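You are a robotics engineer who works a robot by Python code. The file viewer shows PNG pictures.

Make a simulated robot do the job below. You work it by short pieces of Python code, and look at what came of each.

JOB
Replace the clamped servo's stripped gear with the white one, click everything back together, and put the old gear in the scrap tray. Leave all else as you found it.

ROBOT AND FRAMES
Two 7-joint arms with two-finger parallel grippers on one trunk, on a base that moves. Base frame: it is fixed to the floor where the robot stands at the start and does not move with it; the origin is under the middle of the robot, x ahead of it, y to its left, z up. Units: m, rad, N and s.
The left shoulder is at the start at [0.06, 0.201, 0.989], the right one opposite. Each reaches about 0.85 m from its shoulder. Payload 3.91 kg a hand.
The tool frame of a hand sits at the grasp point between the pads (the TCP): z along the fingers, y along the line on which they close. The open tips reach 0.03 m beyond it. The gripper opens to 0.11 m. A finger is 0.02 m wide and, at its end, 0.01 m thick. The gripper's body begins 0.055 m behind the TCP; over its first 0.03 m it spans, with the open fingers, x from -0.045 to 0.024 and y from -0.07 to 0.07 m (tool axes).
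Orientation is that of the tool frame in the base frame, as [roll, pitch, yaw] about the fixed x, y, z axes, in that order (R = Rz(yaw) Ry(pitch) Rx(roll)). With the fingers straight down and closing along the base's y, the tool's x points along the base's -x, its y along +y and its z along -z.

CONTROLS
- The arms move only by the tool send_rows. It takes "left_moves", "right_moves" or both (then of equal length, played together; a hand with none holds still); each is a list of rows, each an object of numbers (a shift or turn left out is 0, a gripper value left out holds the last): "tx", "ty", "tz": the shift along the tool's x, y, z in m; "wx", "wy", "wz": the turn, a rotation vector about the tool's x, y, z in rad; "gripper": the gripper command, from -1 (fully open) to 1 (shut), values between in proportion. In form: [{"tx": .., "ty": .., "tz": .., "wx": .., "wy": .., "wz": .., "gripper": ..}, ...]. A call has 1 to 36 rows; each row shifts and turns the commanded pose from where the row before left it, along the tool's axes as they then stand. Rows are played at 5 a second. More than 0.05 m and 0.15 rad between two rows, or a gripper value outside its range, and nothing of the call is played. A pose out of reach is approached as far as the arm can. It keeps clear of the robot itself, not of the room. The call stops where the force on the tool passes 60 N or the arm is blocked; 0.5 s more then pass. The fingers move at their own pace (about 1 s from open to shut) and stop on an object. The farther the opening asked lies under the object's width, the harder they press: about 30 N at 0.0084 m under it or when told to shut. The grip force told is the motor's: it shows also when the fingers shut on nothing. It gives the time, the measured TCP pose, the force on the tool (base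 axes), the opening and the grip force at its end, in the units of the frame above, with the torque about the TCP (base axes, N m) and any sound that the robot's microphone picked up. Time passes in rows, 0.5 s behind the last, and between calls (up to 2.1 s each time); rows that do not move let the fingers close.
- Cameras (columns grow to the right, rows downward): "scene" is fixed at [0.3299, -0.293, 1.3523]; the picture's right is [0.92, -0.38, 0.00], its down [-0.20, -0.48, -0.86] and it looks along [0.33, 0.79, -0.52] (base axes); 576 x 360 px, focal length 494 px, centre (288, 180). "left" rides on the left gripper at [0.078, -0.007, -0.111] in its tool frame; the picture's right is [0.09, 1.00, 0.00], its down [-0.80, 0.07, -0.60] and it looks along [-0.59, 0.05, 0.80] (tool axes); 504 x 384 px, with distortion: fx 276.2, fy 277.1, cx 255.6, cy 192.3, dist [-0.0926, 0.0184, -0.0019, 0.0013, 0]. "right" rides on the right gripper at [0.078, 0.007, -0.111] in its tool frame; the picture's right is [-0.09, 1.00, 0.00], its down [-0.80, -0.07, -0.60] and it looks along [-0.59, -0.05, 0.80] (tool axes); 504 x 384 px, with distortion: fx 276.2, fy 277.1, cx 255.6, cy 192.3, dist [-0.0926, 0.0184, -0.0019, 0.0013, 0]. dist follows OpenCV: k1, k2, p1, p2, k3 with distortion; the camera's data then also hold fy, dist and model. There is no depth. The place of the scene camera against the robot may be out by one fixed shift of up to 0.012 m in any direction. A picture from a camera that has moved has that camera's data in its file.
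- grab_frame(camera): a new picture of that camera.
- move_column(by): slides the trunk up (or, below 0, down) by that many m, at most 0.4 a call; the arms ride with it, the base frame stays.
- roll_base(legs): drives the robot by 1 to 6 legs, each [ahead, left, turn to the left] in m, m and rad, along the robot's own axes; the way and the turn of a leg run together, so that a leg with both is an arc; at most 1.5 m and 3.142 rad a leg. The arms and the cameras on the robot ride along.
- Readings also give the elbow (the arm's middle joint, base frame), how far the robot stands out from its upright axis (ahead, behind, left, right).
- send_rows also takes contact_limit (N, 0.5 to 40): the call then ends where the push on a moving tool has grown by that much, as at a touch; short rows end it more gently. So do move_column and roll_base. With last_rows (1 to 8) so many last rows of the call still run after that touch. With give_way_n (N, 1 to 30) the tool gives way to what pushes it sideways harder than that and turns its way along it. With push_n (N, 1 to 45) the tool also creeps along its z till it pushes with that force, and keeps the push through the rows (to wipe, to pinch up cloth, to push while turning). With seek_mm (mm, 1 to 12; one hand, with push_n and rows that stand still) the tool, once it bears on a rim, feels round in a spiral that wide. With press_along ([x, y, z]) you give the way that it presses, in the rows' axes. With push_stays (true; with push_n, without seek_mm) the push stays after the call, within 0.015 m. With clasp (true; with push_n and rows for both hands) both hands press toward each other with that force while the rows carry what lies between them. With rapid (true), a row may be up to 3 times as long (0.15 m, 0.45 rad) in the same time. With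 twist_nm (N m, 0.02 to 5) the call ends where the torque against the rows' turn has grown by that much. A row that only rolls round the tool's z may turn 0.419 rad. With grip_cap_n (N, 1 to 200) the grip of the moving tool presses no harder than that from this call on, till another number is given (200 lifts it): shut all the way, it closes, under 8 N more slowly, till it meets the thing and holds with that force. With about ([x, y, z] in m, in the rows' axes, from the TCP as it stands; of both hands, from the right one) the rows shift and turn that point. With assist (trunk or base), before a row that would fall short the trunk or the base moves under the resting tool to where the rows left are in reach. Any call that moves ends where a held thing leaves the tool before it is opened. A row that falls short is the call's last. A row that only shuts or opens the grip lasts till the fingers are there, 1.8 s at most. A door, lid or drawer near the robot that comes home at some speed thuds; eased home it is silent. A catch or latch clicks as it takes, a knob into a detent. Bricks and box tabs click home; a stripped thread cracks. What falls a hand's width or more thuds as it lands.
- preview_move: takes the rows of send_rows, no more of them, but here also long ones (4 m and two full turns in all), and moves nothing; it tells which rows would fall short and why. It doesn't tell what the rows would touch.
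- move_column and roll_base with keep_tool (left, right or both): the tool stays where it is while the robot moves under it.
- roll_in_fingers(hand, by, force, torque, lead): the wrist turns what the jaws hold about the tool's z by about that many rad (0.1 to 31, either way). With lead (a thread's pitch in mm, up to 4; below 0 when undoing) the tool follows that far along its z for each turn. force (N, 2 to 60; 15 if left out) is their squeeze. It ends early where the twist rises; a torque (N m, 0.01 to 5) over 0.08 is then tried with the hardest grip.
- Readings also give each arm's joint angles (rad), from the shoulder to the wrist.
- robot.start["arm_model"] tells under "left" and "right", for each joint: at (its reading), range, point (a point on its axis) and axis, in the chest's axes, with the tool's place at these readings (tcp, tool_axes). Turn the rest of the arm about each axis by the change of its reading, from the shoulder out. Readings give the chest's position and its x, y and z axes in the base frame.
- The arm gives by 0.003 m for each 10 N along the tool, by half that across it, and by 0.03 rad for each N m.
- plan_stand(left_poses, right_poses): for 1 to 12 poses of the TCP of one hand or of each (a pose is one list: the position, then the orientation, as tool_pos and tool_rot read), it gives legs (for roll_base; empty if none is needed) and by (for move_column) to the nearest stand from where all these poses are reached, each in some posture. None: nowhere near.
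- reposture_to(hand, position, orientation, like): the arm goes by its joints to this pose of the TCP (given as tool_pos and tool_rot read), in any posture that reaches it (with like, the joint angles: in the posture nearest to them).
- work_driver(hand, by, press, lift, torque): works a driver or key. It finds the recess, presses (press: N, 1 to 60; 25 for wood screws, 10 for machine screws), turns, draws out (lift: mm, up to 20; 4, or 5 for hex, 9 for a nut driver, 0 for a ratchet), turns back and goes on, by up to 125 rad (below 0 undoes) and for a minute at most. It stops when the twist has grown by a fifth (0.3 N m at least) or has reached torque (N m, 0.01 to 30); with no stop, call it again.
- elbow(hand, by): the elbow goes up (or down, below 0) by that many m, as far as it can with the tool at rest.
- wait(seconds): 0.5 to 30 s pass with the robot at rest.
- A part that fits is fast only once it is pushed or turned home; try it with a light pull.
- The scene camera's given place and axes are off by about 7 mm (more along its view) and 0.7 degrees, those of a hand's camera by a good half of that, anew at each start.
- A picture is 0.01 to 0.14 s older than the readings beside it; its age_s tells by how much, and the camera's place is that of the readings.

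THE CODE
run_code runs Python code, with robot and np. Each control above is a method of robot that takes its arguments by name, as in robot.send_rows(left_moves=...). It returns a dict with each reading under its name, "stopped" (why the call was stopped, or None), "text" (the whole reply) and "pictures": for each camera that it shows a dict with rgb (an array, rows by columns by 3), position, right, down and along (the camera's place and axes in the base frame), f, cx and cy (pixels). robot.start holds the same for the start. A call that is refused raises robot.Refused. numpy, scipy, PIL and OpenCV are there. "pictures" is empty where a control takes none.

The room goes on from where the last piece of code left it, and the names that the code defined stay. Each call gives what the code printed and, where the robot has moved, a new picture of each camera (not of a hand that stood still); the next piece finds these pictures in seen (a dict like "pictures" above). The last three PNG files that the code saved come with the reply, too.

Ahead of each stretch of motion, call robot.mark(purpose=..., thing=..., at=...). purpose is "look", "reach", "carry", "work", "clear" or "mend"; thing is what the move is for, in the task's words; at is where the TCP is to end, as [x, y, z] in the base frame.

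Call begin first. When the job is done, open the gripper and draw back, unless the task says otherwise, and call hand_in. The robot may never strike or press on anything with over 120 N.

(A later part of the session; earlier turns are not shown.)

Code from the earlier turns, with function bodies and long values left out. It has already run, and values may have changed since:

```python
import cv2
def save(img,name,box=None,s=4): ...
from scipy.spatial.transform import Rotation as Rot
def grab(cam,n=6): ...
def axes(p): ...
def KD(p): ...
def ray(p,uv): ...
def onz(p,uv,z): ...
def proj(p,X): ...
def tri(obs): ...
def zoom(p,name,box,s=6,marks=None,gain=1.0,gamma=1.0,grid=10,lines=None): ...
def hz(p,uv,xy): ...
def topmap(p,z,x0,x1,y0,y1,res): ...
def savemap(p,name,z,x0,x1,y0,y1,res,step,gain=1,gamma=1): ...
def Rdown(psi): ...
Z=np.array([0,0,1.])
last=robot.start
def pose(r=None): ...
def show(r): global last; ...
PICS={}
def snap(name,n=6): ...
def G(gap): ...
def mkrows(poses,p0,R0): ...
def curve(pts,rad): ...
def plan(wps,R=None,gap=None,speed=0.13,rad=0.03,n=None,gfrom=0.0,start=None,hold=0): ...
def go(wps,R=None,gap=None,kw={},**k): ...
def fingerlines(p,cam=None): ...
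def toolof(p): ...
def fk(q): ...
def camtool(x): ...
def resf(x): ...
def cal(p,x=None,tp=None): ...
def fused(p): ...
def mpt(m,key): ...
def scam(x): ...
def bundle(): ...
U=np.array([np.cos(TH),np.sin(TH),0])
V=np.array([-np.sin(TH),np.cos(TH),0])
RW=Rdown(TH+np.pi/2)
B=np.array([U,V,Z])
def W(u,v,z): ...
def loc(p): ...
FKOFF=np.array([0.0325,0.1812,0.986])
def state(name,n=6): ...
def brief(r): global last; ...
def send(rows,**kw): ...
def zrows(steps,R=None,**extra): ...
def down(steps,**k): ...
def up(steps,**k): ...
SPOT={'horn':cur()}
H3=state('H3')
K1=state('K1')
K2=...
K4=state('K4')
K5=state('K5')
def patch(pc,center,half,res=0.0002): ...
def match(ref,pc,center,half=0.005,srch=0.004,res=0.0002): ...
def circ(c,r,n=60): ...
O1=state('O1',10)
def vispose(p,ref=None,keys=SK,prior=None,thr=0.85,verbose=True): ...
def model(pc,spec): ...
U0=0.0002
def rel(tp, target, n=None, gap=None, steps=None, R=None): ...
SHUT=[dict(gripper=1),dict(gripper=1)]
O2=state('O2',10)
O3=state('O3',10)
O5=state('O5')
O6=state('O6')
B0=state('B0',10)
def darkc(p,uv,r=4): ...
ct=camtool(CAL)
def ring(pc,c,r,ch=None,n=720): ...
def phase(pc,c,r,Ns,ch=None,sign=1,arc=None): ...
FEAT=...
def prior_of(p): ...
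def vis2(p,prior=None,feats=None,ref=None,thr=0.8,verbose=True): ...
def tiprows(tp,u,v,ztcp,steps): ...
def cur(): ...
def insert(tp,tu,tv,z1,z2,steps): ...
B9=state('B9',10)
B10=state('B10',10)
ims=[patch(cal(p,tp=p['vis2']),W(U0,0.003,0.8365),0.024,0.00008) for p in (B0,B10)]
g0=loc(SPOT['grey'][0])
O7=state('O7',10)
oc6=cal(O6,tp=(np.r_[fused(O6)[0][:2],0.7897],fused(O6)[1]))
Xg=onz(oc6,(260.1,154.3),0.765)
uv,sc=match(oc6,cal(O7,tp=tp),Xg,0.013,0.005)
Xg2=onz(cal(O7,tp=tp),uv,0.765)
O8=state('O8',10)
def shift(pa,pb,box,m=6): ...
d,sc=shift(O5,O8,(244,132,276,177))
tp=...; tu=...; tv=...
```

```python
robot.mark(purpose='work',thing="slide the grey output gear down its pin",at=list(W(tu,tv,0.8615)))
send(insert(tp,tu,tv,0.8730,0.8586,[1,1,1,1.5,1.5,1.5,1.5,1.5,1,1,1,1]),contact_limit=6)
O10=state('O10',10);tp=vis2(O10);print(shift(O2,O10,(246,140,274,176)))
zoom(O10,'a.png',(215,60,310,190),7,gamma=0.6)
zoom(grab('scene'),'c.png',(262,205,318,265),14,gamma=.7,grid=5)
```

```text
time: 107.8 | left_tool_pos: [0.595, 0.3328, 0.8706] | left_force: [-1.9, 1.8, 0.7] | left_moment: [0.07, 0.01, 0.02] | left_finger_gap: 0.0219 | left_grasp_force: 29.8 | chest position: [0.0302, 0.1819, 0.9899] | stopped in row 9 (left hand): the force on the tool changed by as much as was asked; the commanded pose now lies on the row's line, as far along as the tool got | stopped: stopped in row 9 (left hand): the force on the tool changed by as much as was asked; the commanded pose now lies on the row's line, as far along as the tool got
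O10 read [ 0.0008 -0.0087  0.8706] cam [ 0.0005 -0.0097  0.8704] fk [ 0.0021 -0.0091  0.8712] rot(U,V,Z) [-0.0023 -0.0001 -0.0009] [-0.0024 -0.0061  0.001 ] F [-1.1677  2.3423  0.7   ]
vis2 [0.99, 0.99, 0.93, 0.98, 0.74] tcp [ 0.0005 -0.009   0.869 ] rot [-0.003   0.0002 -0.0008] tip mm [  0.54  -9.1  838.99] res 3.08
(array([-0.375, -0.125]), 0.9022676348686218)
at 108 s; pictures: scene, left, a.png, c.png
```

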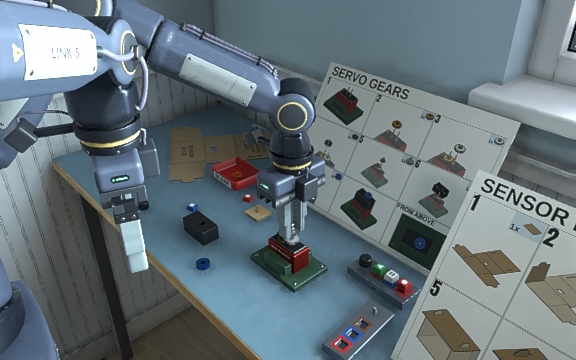

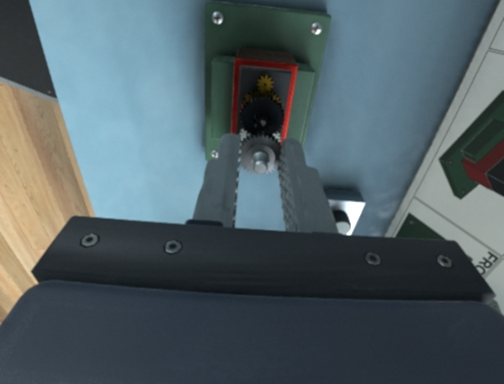

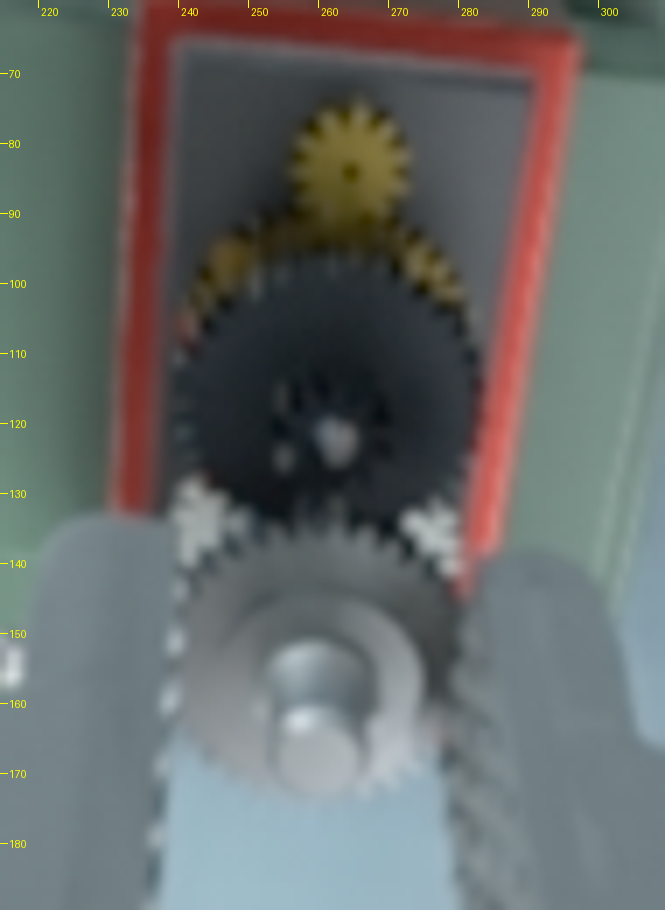

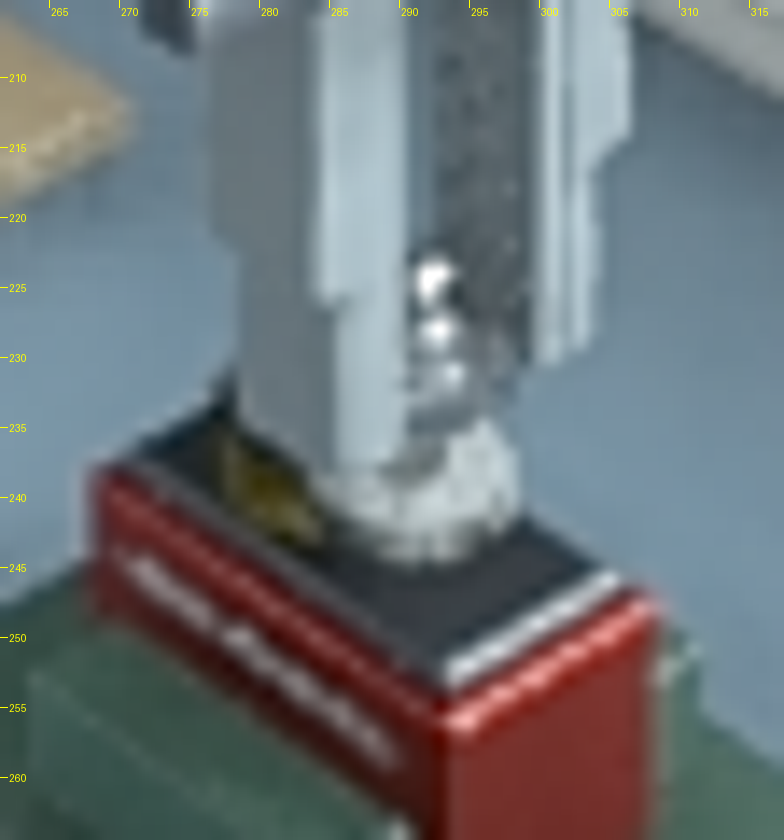

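```python
send(rel(tp,tp[0]-0.0004*U+0.0005*V,steps=[1])+down([0.5,1,1,1.5,1.5,1.5,1,1,1,1]),contact_limit=6)
O11=state('O11',10);tp=vis2(O11);print(shift(O2,O11,(246,140,274,176)))
zoom(O11,'a.png',(215,60,310,190),7,gamma=0.6)
zoom(grab('scene'),'c.png',(262,205,318,265),14,gamma=.7,grid=5)
```

```text
time: 110.7 | left_tool_pos: [0.5944, 0.3321, 0.8639] | left_force: [0.8, 1.2, -0.1] | left_moment: [0.03, -0.05, 0.01] | left_finger_gap: 0.0219 | left_grasp_force: 30.1 | chest position: [0.0305, 0.1818, 0.9899] | stopped in row 11 (left hand): the force on the tool changed by as much as was asked; the commanded pose now lies on the row's line, as far along as the tool got | stopped: stopped in row 11 (left hand): the force on the tool changed by as much as was asked; the commanded pose now lies on the row's line, as far along as the tool got
O11 read [ 0.     -0.0092  0.8639] cam [ 0.0004 -0.0101  0.8625] fk [ 0.0008 -0.0084  0.8633] rot(U,V,Z) [-0.0035 -0.0024 -0.0026] [-0.0032 -0.0061  0.0005] F [ 1.1629  0.853  -0.1   ]
vis2 [0.99, 0.98, 0.93, 0.98, 0.7] tcp [-0.     -0.009   0.8617] rot [-0.0036 -0.0023 -0.002 ] tip mm [  0.06  -9.08 831.69] res 2.79
(array([-0.375, -0.25 ]), 0.902357280254364)
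at 111 s; pictures: scene, left, a.png, c.png
```

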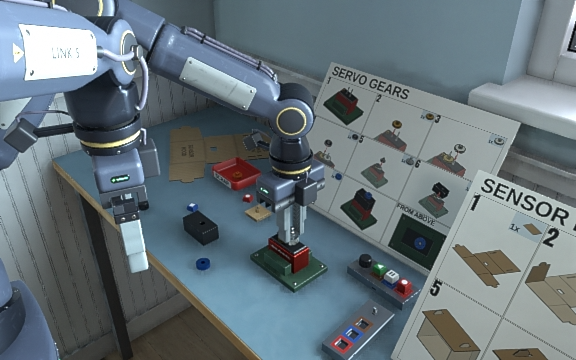

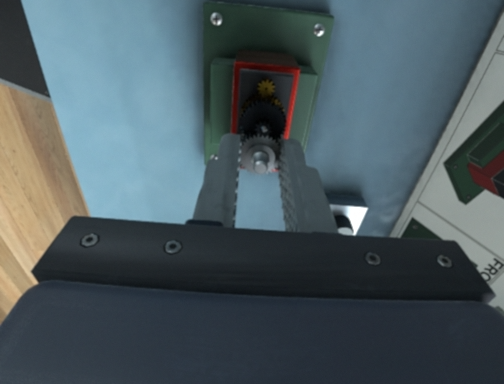

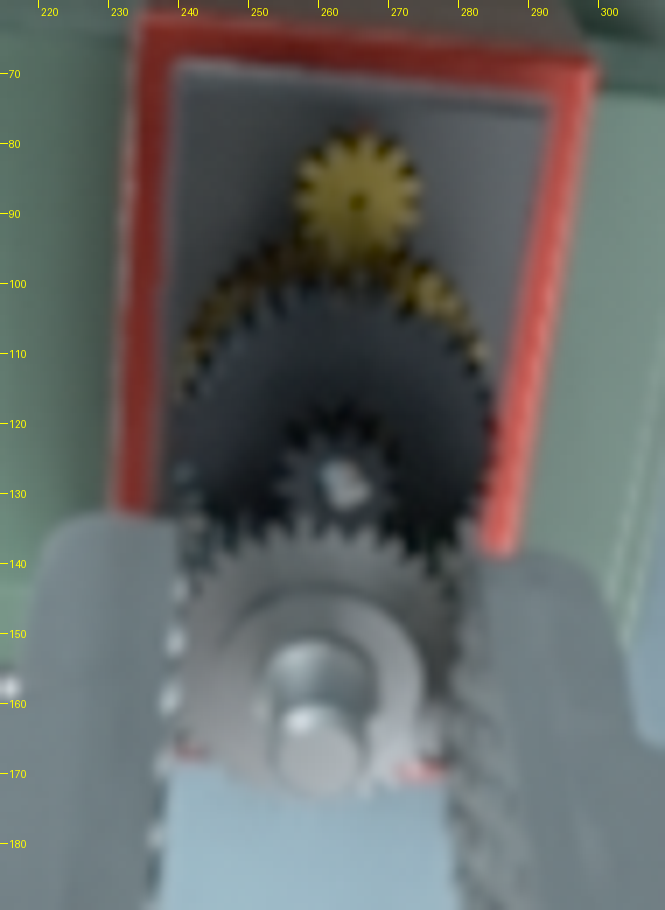

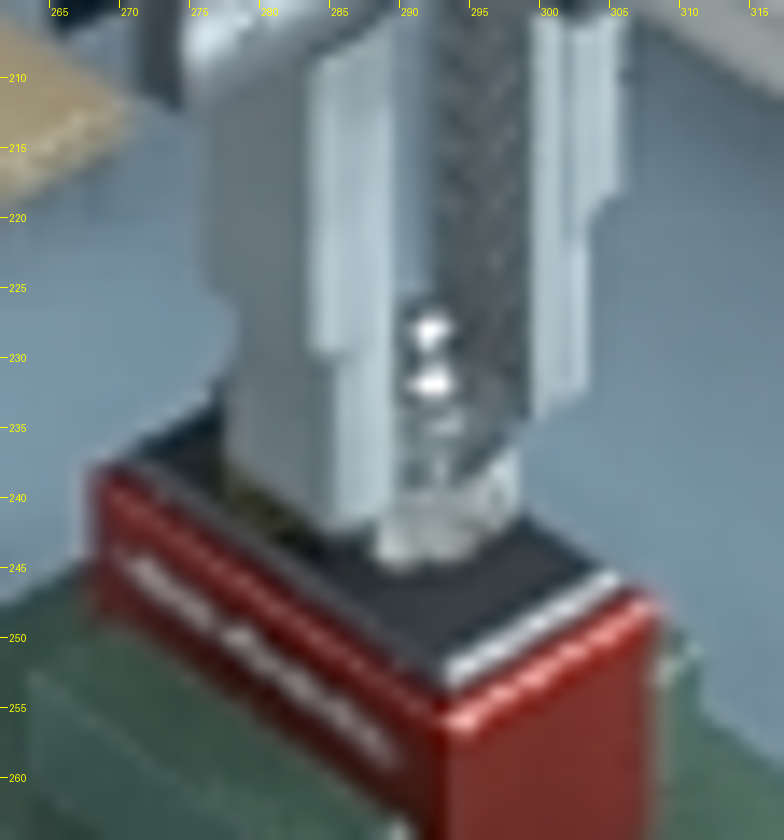

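```python
robot.mark(purpose='clear',thing="the grey output gear",at=list(tp[0]))
send([dict(gripper=G(0.038))])
O12=state('O12',10);tp=vis2(O12)
vis2(O1,prior_of(O1))
ims=[patch(cal(p,tp=p['vis2']),W(U0,0.0,0.8365),0.024,0.00008) for p in (O1,O12)]
save(255*(np.hstack(ims)/255).clip(0,1)**0.7,'a.png',None,1)
k0=loc(SPOT['cover'][0]);print(k0)
robot.mark(purpose='reach',thing="the cover",at=list(SPOT['cover'][0]))
send(plan([np.r_[tp[0][:2],0.892],W(k0[0],k0[1],0.885),W(k0[0],k0[1],0.822)],RW,0.054,rad=0.035,start=tp,gfrom=0.3))
K6=state('K6',10);tp=cur()
kc5=cal(K5,tp=fused(K5));kc6=cal(K6,tp=tp)
pts=[onz(kc5,u,0.7915) for u in [(310,113),(222.5,222.3),(285,226.3),(258.5,187.5),(227,104.7)]]
ds=[]
for P in pts:
    uv,sc=match(kc5,kc6,P,0.004 if P is not pts[3] else 0.007,0.004);ds.append(onz(kc6,uv,0.7915)-P);print(round(sc,2),B@ds[-1])
zoom(K6,'b.png',(195,60,335,230),6,gamma=0.7,marks=proj(kc6,np.array(pts)))
zoom(K5,'c.png',(195,60,335,230),6,gamma=0.7,marks=proj(kc5,np.array(pts)))
print(loc(fused(K5)[0]))
```

```text
time: 111.4 | left_tool_pos: [0.5948, 0.3312, 0.8633] | left_force: [-0.1, 0.6, -0.4] | left_mean force: [0.4, 1.2, 0.19] | left_moment: [-0.01, 0.02, 0.01] | left_finger_gap: 0.0374 | left_grasp_force: 0.1 | chest position: [0.0304, 0.1817, 0.99] | stopped: None
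O12 read [ 0.0001 -0.0101  0.8633] cam [ 0.0001 -0.0103  0.863 ] fk [-0.0005 -0.0107  0.8623] rot(U,V,Z) [-0.0038 -0.0017 -0.0028] [-0.0025 -0.0034 -0.0017] F [ 0.1118  0.5979 -0.4   ]
vis2 [0.99, 0.99, 0.92, 0.98, 0.81] tcp [-0.0008 -0.0105  0.8622] rot [-0.0042 -0.0018 -0.0024] tip mm [ -0.71 -10.62 832.22] res 2.24
vis2 [0.99, 0.99, 0.88, 0.99, 0.72] tcp [ 0.0009 -0.0088  0.8704] rot [-0.0059 -0.0022 -0.0004] tip mm [  0.93  -8.96 840.38] res 1.36
[-0.0642  0.1843  0.7972]
time: 114.3 | left_tool_pos: [0.4668, 0.4939, 0.8213] | left_force: [0.1, -0.5, 0.6] | left_moment: [-0.02, 0.0, 0.01] | left_finger_gap: 0.0534 | left_grasp_force: 0.0 | chest position: [0.03, 0.1821, 0.99] | stopped: None
K6 read [-0.0644  0.1866  0.8213] cam [-0.0647  0.1862  0.8213] fk [-0.0643  0.1851  0.8213] rot(U,V,Z) [-0.0033  0.0009 -0.0024] [-0.0037 -0.0028 -0.0011] F [-0.0775 -0.504   0.6   ]
0.91 [-0.0028  0.004   0.    ]
0.77 [ 0.     -0.0001  0.    ]
0.5 [ 0.0009 -0.0006  0.    ]
1.0 [0.0004 0.0001 0.    ]
0.97 [ 0.     -0.0014  0.    ]
[-0.0643  0.184   0.7971]
at 114 s; pictures: scene, left, a.png, b.png, c.png
```

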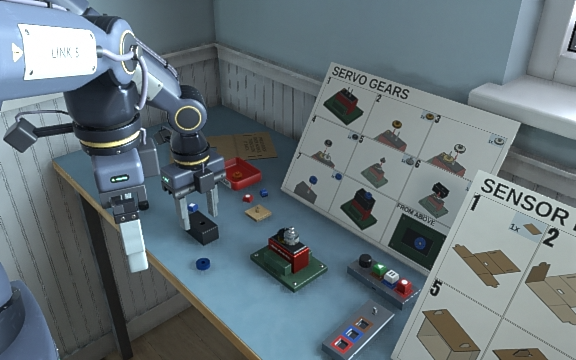

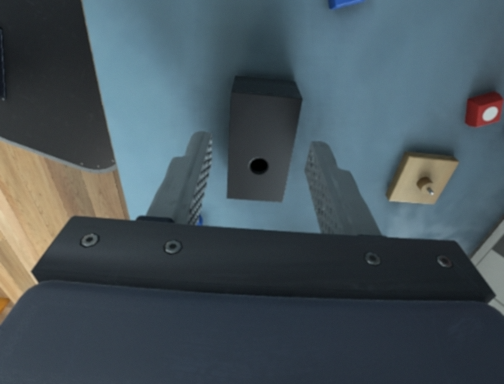

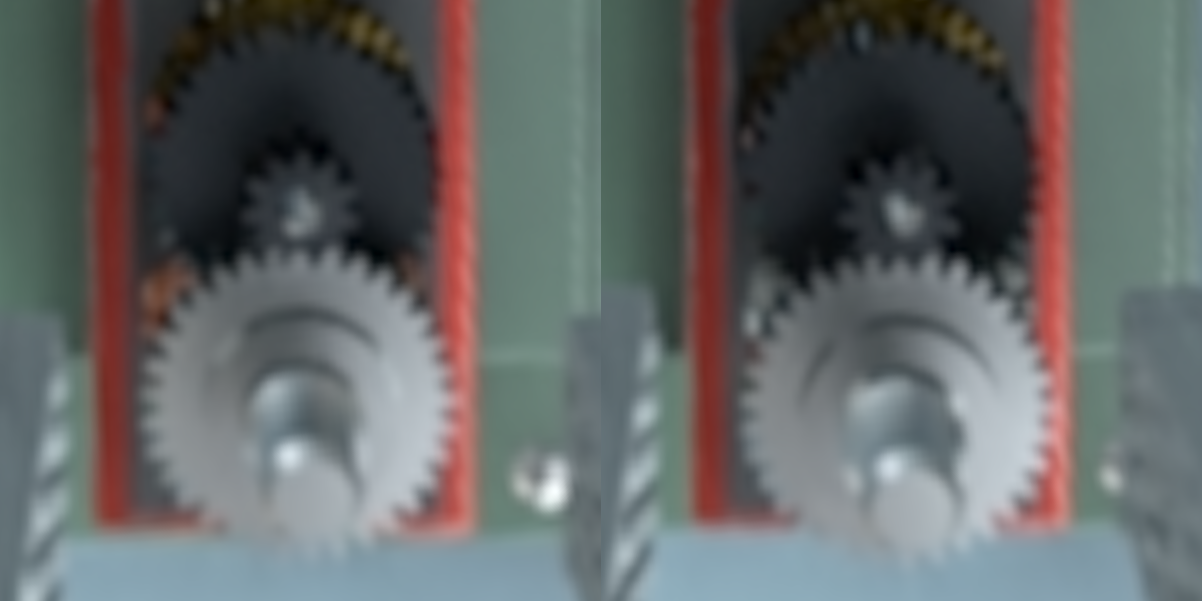

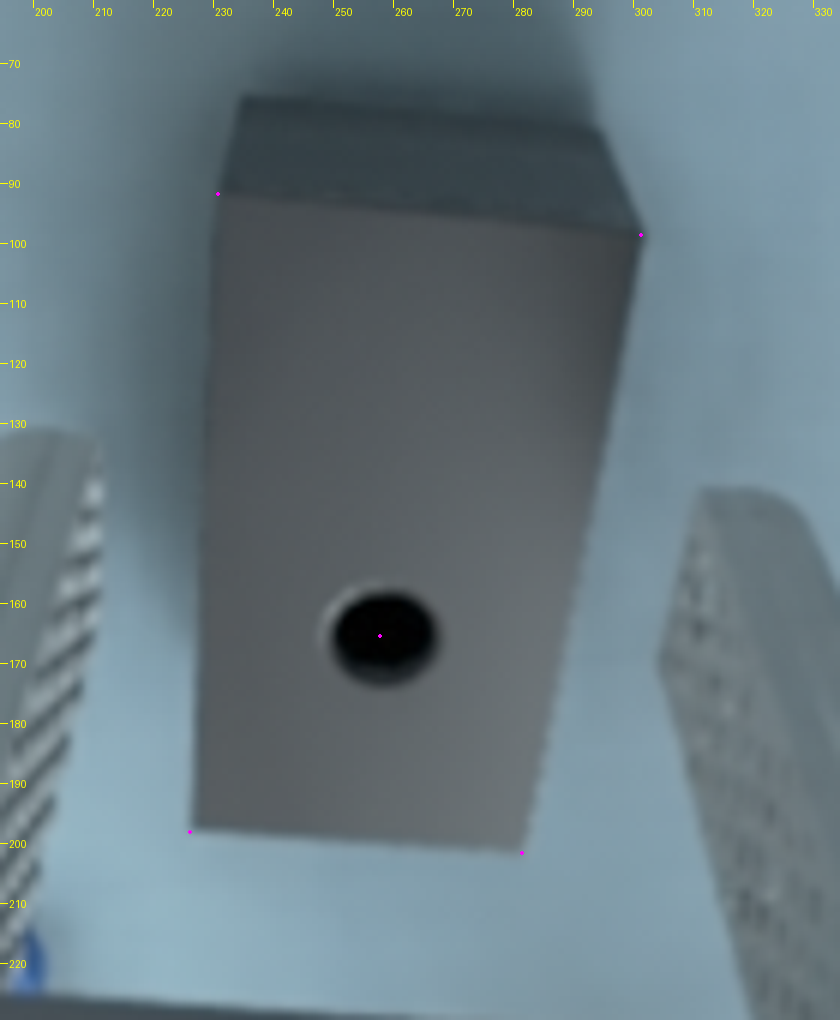

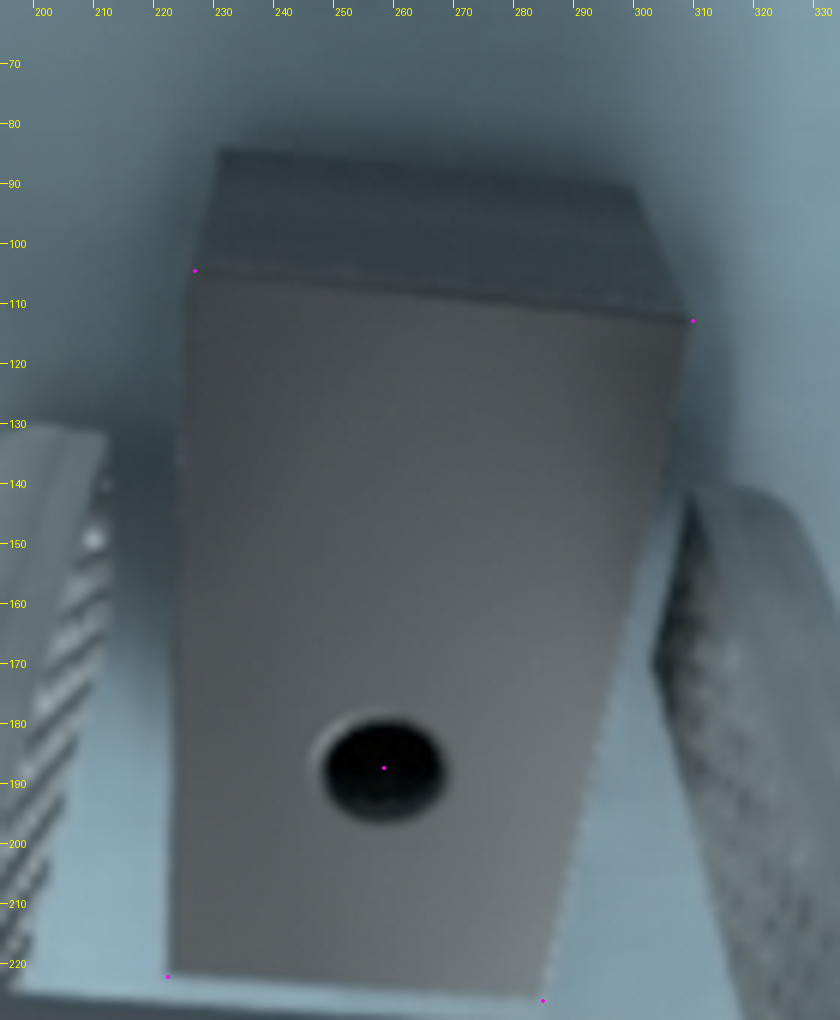

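```python
send(rel(tp,W(-0.0641,0.1841,0.7973),4,R=RW,gap=0.048)+SHUT,contact_limit=12)
K7=state('K7',10);tp=cur()
d,sc=shift(K4,K7,(243,174,274,201));print('shift',d,sc,shift(K2,K4,(290,95,315,120)),shift(K4,K7,(290,85,315,120)))
if last['stopped'] is None and 0.034<last['left_finger_gap']<0.038:
    dz=tp[0][2]-0.7974;c0=np.array([258.5,187.5]);off=onz(ct,c0+d,0.0065+dz)-onz(ct,c0,0.0065);print('in-hand change',off)
    vis2(K1,prior_of(K1),feats=FEAT[:2]);k1=loc(K1['vis2'][0]+0.03*K1['vis2'][1][:,2])
    tu,tv=k1[0]+0.0001-off[1],k1[1]-off[0];print(tu,tv)
    robot.mark(purpose='carry',thing="the cover, back onto the servo",at=list(W(tu,tv,0.849)))
    send(plan([np.r_[tp[0][:2],0.912],W(tu,tv,0.912),W(tu,tv,0.886)],RW,rad=0.035,start=tp) if False else
         plan([np.r_[tp[0][:2],0.916],W(tu,tv,0.916),W(tu,tv,0.893)],RW,rad=0.04,start=tp))
    K8=state('K8',10);tp=vis2(K8);print(shift(K2,K8,(243,174,274,201)))
    zoom(K8,'a.png',(195,10,335,235),5,gamma=0.7)
    zoom(grab('scene'),'c.png',(255,185,335,275),10,gamma=.8)
```

```text
time: 116.6 | left_tool_pos: [0.4688, 0.492, 0.7979] | left_force: [-0.3, -0.5, 0.2] | left_mean force: [0.07, 0.09, 0.3] | left_moment: [0.0, 0.01, 0.04] | left_finger_gap: 0.0361 | left_grasp_force: 29.9 | chest position: [0.0301, 0.1822, 0.99] | stopped: None
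K7 read [-0.0631  0.1841  0.7979] cam [-0.0618  0.1835  0.7978] fk [-0.0627  0.1843  0.7974] rot(U,V,Z) [0.0015 0.0015 0.004 ] [ 0.0017 -0.0028  0.0075] F [-0.4532 -0.3668  0.2   ]
shift [-0.125 -0.375] 0.9852132797241211 (array([0.125, 0.375]), 0.968375027179718) (array([-0.25 ,  0.125]), 0.9799107313156128)
in-hand change [-0.0001 -0.      0.0004]
vis2 [0.99, 0.99] tcp [ 0.0002 -0.0008  0.8483] rot [ 0.0027 -0.0024  0.001 ] tip mm [  0.29  -0.71 818.33] res 0.89
0.00044356582957656005 -0.0006213318719545144
time: 119.8 | left_tool_pos: [0.5928, 0.3397, 0.8921] | left_force: [-0.2, 0.7, 0.4] | left_moment: [-0.03, -0.01, -0.04] | left_finger_gap: 0.0361 | left_grasp_force: 29.6 | chest position: [0.0304, 0.1817, 0.99] | stopped: None
K8 read [ 0.0011 -0.0015  0.8921] cam [ 0.003  -0.0006  0.8943] fk [ 0.0016 -0.0009  0.894 ] rot(U,V,Z) [ 0.0012  0.001  -0.0044] [ 0.0002 -0.0033 -0.001 ] F [0.0521 0.7261 0.4   ]
vis2 [0.99, 0.99, 0.93, 0.97, 0.54] tcp [ 0.0003 -0.0019  0.8916] rot [ 0.0009  0.0015 -0.0027] tip mm [  0.3   -1.84 861.63] res 3.27
(array([-0.125, -0.5  ]), 0.9914324283599854)
at 120 s; pictures: scene, left, a.png, c.png
```

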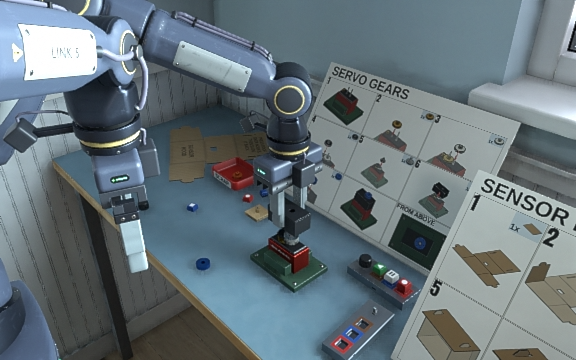

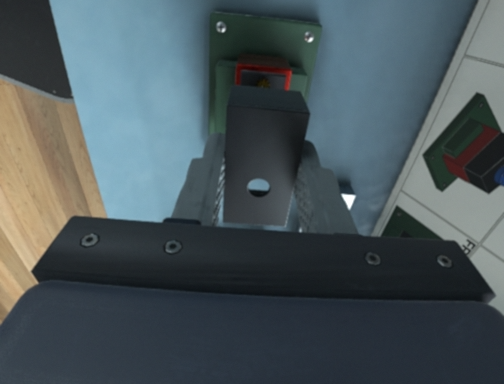

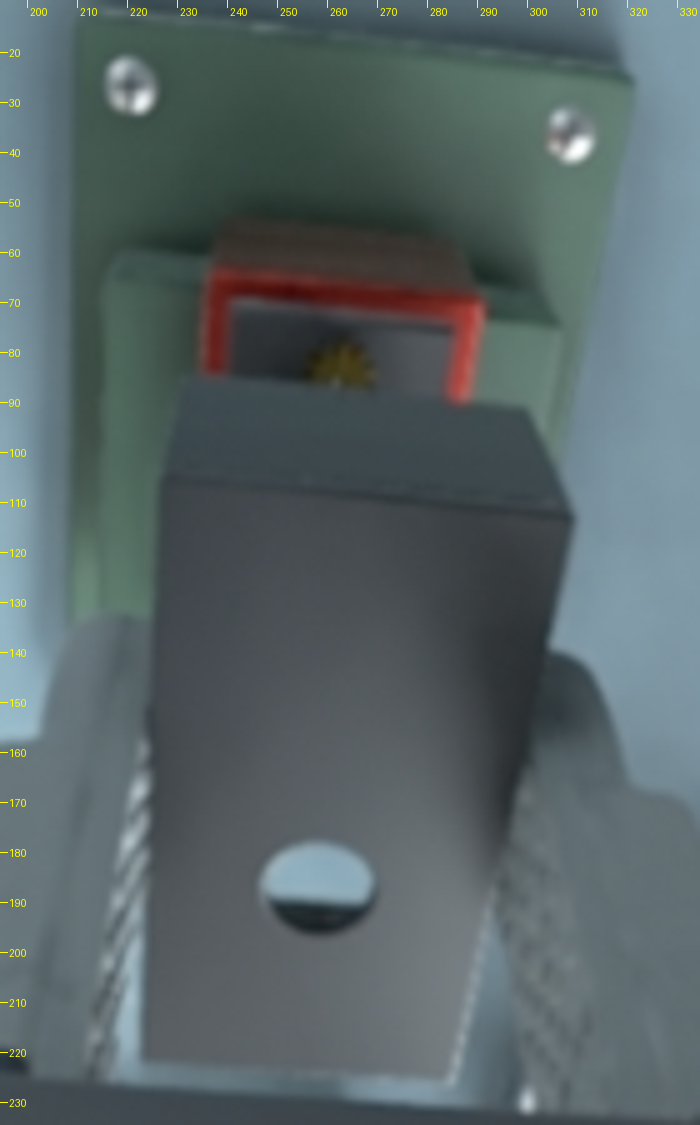

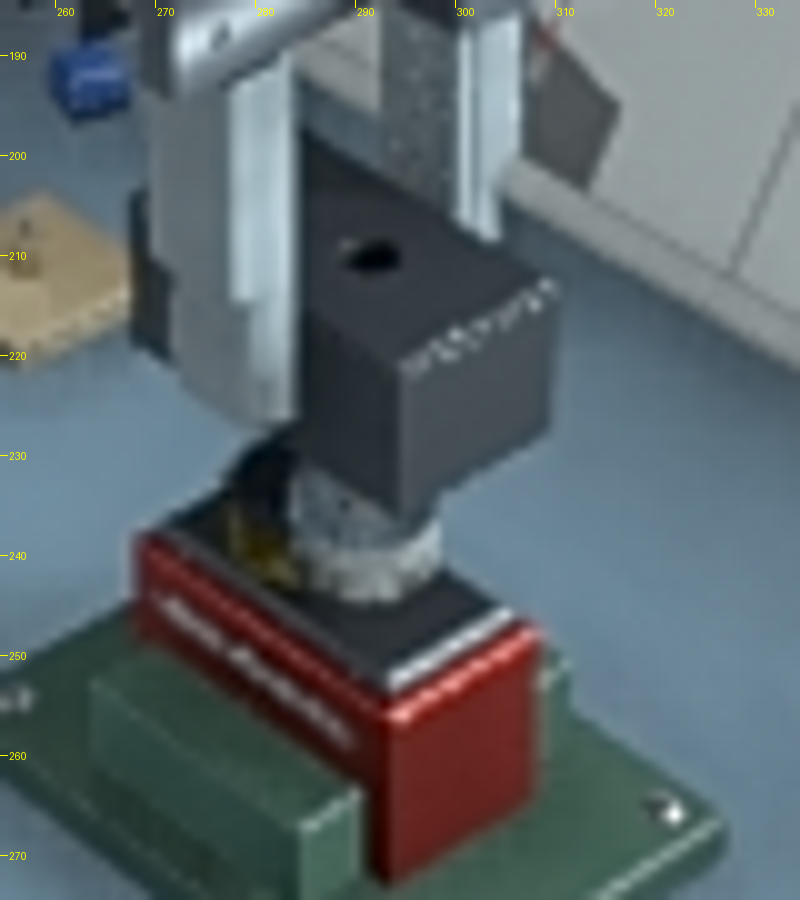

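```python
RK=Rot.from_rotvec(0.0012*U+0.001*Z).as_matrix()@RW
tv=-0.0007;tu=0.0004
send(rel(tp,W(tu,tv,0.8620),steps=[3,5,5,5,5,4,2.6],R=RK),contact_limit=5)
K9=state('K9',10);tp=vis2(K9,feats=FEAT[:4])
vis2(K9,ref=cal(K1,tp=K1['vis2']),feats=FEAT[:2])
zoom(K9,'a.png',(195,10,335,235),5,gamma=0.7)
```

```text
time: 121.6 | left_tool_pos: [0.5915, 0.3411, 0.8632] | left_force: [0.0, -0.3, -0.3] | left_moment: [0.0, 0.02, -0.01] | left_finger_gap: 0.0361 | left_grasp_force: 29.3 | chest position: [0.0305, 0.1818, 0.99] | stopped: None
K9 read [0.0004 0.0003 0.8632] cam [-0.0001  0.      0.8635] fk [0.0008 0.0012 0.8629] rot(U,V,Z) [0.0017 0.0035 0.006 ] [ 0.0026 -0.0021  0.0073] F [-0.1029 -0.2818 -0.3   ]
vis2 [0.99, 0.99, 0.67, 0.85] tcp [-0.0003  0.0001  0.8631] rot [0.0021 0.0032 0.0056] tip mm [ -0.37   0.2  833.08] res 8.46
vis2 [0.99, 0.99] tcp [-0.0001  0.0002  0.8628] rot [0.0015 0.0036 0.0058] tip mm [ -0.17   0.26 832.78] res 0.92
at 122 s; pictures: scene, left, a.png
```

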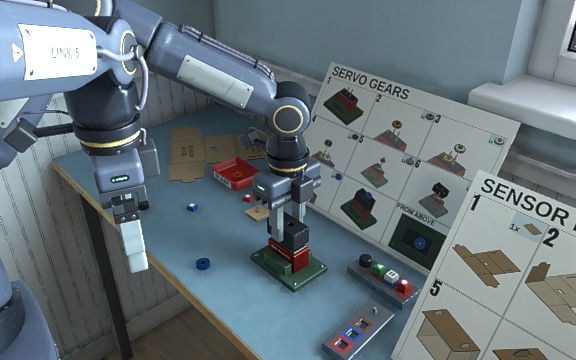

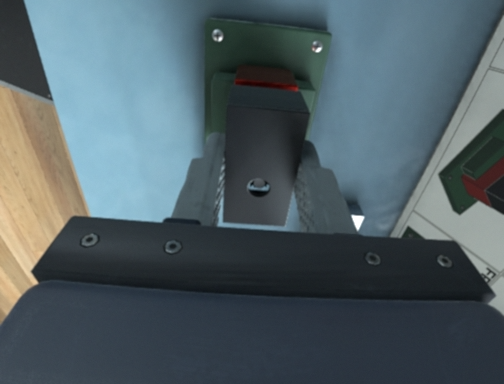

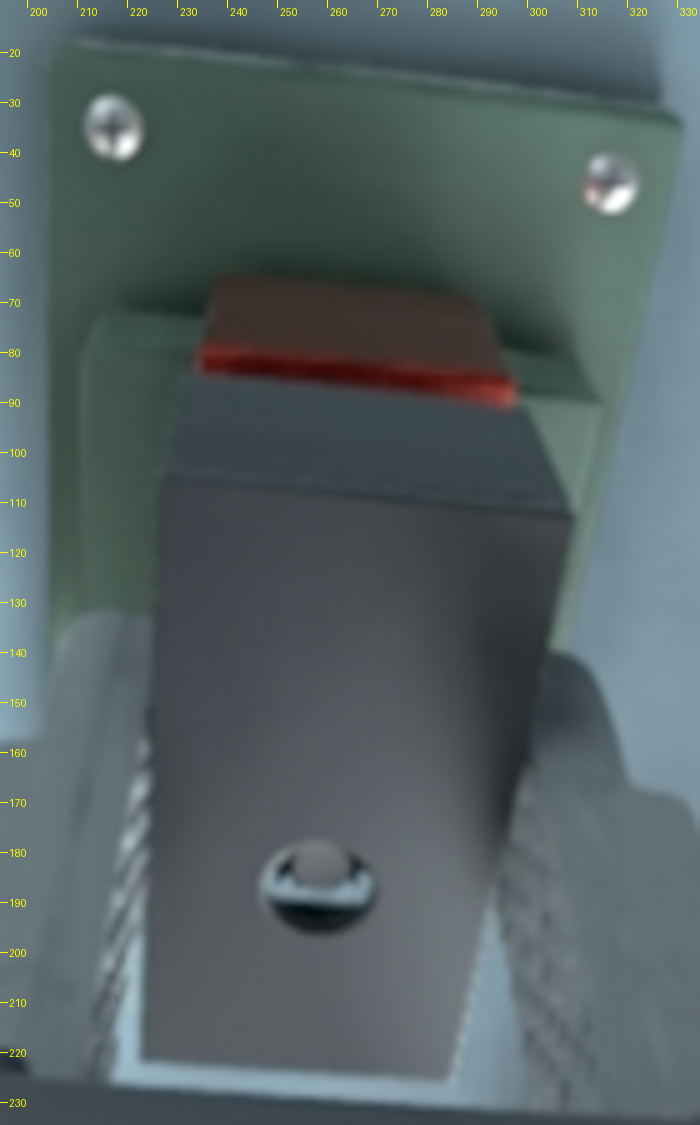

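```python
robot.mark(purpose='work',thing="click the cover onto the servo",at=list(W(tu,tv,0.849)))
send(rel(tp,tp[0]+0.00035*U-0.0004*V-0.0088*Z,steps=[2,2.5,2.5,1.8]),contact_limit=5)
K10=state('K10',10);KR=cal(K1,tp=K1['vis2'])
tp=vis2(K10,ref=KR,feats=FEAT[:2])
zoom(K10,'a.png',(195,50,335,235),5,gamma=0.7)
```

```text
time: 122.9 | left_tool_pos: [0.5914, 0.3401, 0.8538] | left_force: [-0.3, -0.8, 0.0] | left_moment: [0.02, 0.01, -0.02] | left_finger_gap: 0.0361 | left_grasp_force: 29.6 | chest position: [0.0304, 0.1818, 0.99] | stopped: None
K10 read [-0.     -0.0006  0.8538] cam [ 0.002  -0.0005  0.8544] fk [ 0.001  -0.0013  0.8544] rot(U,V,Z) [0.0012 0.0031 0.0049] [ 0.0001 -0.0022  0.0052] F [-0.5561 -0.6487  0.    ]
vis2 [0.99, 0.99] tcp [ 0.0005 -0.001   0.8537] rot [0.0011 0.0033 0.0049] tip mm [  0.37  -0.97 823.71] res 1.08
at 123 s; pictures: scene, left, a.png
```

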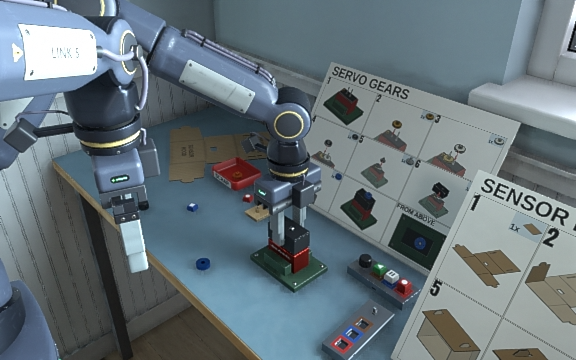

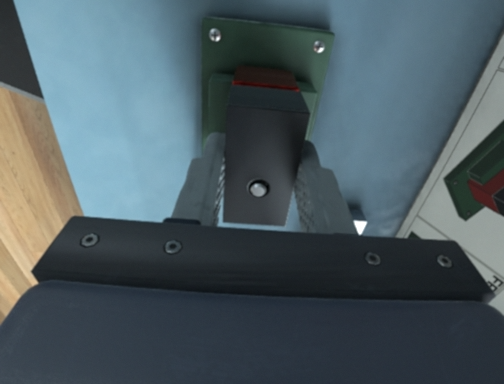

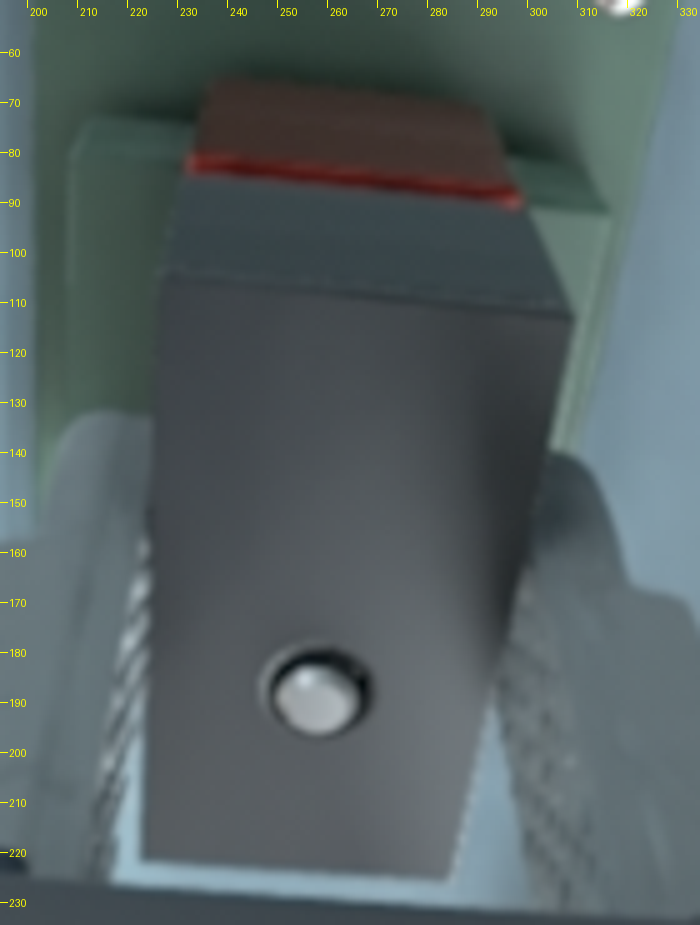

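```python
send(down([1]*13),contact_limit=22)
K11=state('K11',10)
tp=vis2(K11,ref=KR,feats=FEAT[:2]);print(shift(K1,K11,(290,85,315,120)))
zoom(K11,'a.png',(195,50,335,235),5,gamma=0.7)
zoom(grab('scene'),'c.png',(255,205,335,285),10,gamma=.8)
```

```text
time: 125.7 | left_tool_pos: [0.592, 0.3406, 0.8493] | left_force: [-1.5, 2.0, 19.5] | left_moment: [0.02, 0.17, -0.03] | left_finger_gap: 0.0361 | left_grasp_force: 30.0 | chest position: [0.0306, 0.1809, 0.9893] | heard: snap | stopped: None
K11 read [ 0.0007 -0.0004  0.8493] cam [ 0.0016 -0.0009  0.8513] fk [ 0.0018 -0.0003  0.8487] rot(U,V,Z) [-0.0009 -0.0017  0.0036] [ 0.0018 -0.0029  0.0053] F [-0.7234  2.393  19.5   ]
vis2 [0.99, 0.99] tcp [ 0.0002 -0.0004  0.8494] rot [-0.0009 -0.0015  0.0039] tip mm [  0.22  -0.41 819.42] res 1.95
(array([-0.25,  0.  ]), 0.9445409774780273)
at 126 s; pictures: scene, left, a.png, c.png
```

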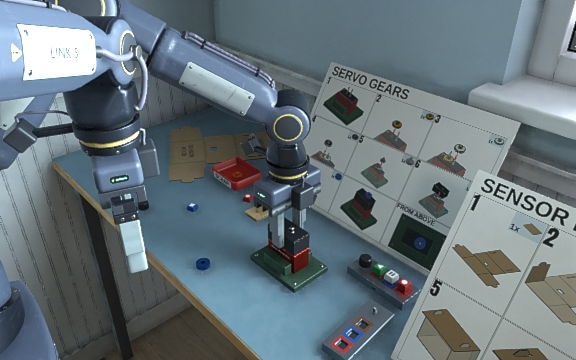

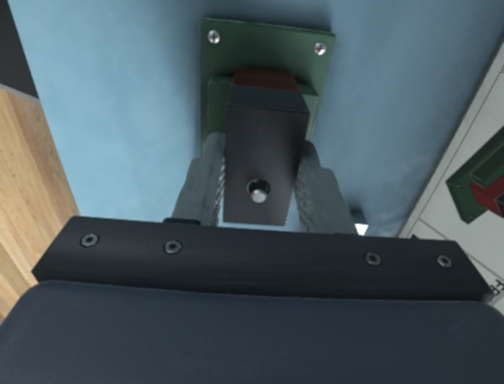

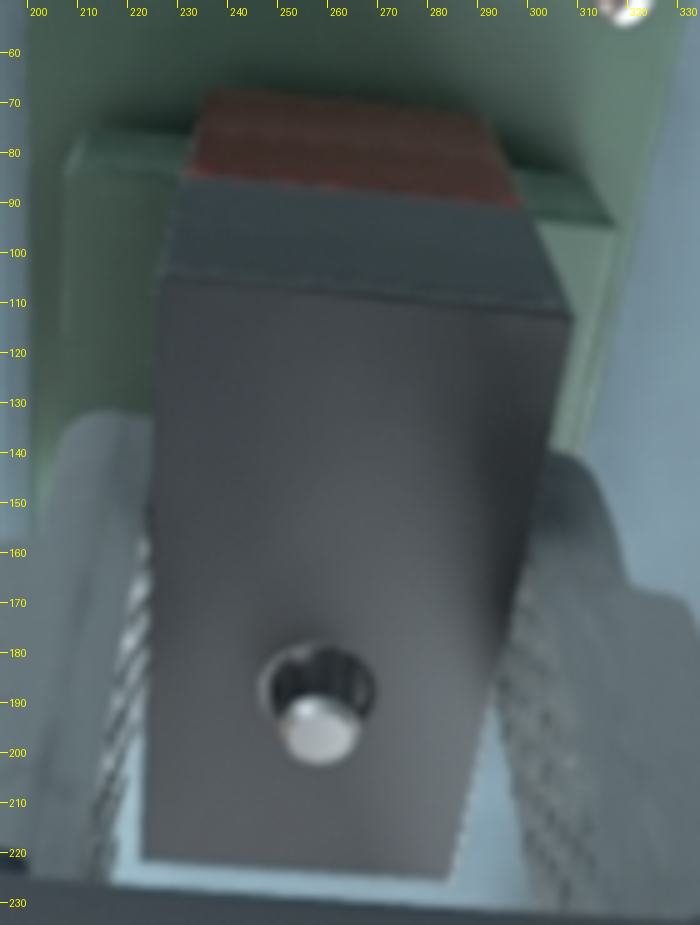

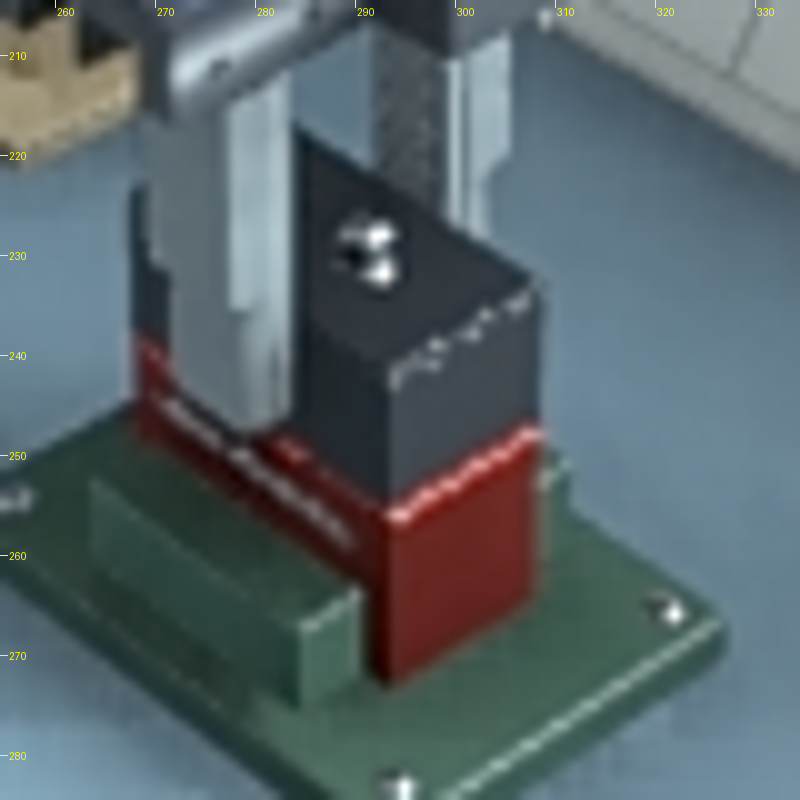

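```python
robot.mark(purpose='work',thing="check the cover with a light pull",at=list(tp[0]))
send(up([2,3,2.2,1.4,0.7])+[dict(tz=0)]*3)
K12=state('K12',10)
tp=vis2(K12,ref=KR,feats=FEAT[:2]);print(shift(K11,K12,(290,85,315,120)),shift(K11,K12,(235,60,295,76)))
```

```text
time: 127.4 | left_tool_pos: [0.5921, 0.3406, 0.8493] | left_force: [-2.1, 2.3, -3.3] | left_mean force: [-0.91, 1.01, -2.85] | left_moment: [0.04, -0.02, 0.0] | left_finger_gap: 0.0361 | left_grasp_force: 30.1 | chest position: [0.0309, 0.1814, 0.9889] | stopped: None
K12 read [ 0.0008 -0.0004  0.8493] cam [ 0.0016 -0.001   0.8513] fk [ 0.001  -0.0007  0.8502] rot(U,V,Z) [0.0002 0.0002 0.0036] [ 0.0006 -0.004   0.0061] F [-1.1842  2.8806 -3.3   ]
vis2 [1.0, 0.99] tcp [ 0.0003 -0.0004  0.8495] rot [0.0002 0.0004 0.004 ] tip mm [  0.25  -0.42 819.54] res 1.53
(array([0., 0.]), 0.9581618309020996) (array([0.125, 0.   ]), 0.9279018640518188)
at 127 s; pictures: scene
```

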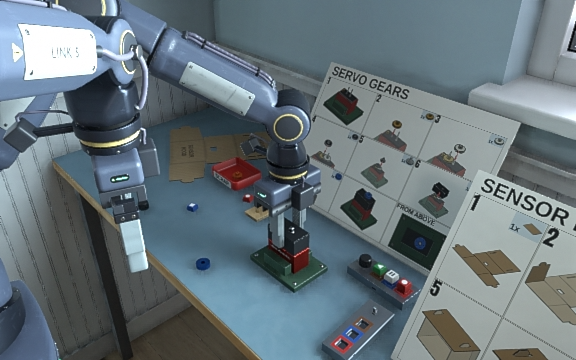

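```python
robot.mark(purpose='clear',thing="the cover",at=list(tp[0]))
send([dict(gripper=G(0.054))])
K13=state('K13',6);tp=cur()
h0=loc(fused(H3)[0]);print(h0)
robot.mark(purpose='reach',thing="the horn",at=list(W(h0[0],h0[1],0.7907)))
send(plan([np.r_[tp[0][:2],0.902],W(h0[0],h0[1],0.885),W(h0[0],h0[1],0.805)],RW,0.042,rad=0.03,start=tp,gfrom=0.55))
H4=state('H4',10);tp=cur()
hc3=cal(H3,tp=fused(H3));Xh=onz(hc3,(259.4,161.2),0.769)
uv,sc=match(hc3,cal(H4,tp=tp),Xh,0.011,0.005);Xh2=onz(cal(H4,tp=tp),uv,0.769);print(sc,loc(Xh),loc(Xh2))
zoom(H4,'b.png',(215,100,310,190),7,gamma=0.7,marks=[uv])
zoom(grab('scene'),'c.png',(255,205,335,285),10,gamma=.8)
```

```text
time: 128.6 | left_tool_pos: [0.5917, 0.3402, 0.8497] | left_force: [-0.3, 0.5, 0.4] | left_mean force: [0.41, 0.41, -0.63] | left_moment: [0.0, 0.0, 0.01] | left_finger_gap: 0.0543 | left_grasp_force: 0.0 | chest position: [0.0308, 0.1812, 0.989] | stopped: None
K13 read [ 0.0003 -0.0006  0.8497] cam [ 0.0011 -0.0012  0.8517] fk [ 0.0007 -0.0004  0.8506] rot(U,V,Z) [-0.0011  0.0003  0.0035] [ 0.0007 -0.0041  0.006 ] F [-0.1104  0.5725  0.4   ]
[-0.1155  0.1013  0.7914]
time: 131.5 | left_tool_pos: [0.4477, 0.3981, 0.8051] | left_force: [0.5, -1.1, 0.3] | left_moment: [-0.01, 0.0, 0.02] | left_finger_gap: 0.0424 | left_grasp_force: 0.1 | chest position: [0.0305, 0.1814, 0.989] | stopped: None
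H4 read [-0.1151  0.1031  0.8051] cam [-0.1158  0.1015  0.8046] fk [-0.1157  0.101   0.8042] rot(U,V,Z) [-0.0011 -0.0003  0.0039] [-0.0006 -0.0032  0.0053] F [ 0.0926 -1.2048  0.3   ]
0.9923045635223389 [-0.1157  0.0996  0.769 ] [-0.1156  0.1     0.769 ]
at 131 s; pictures: scene, left, b.png, c.png
```

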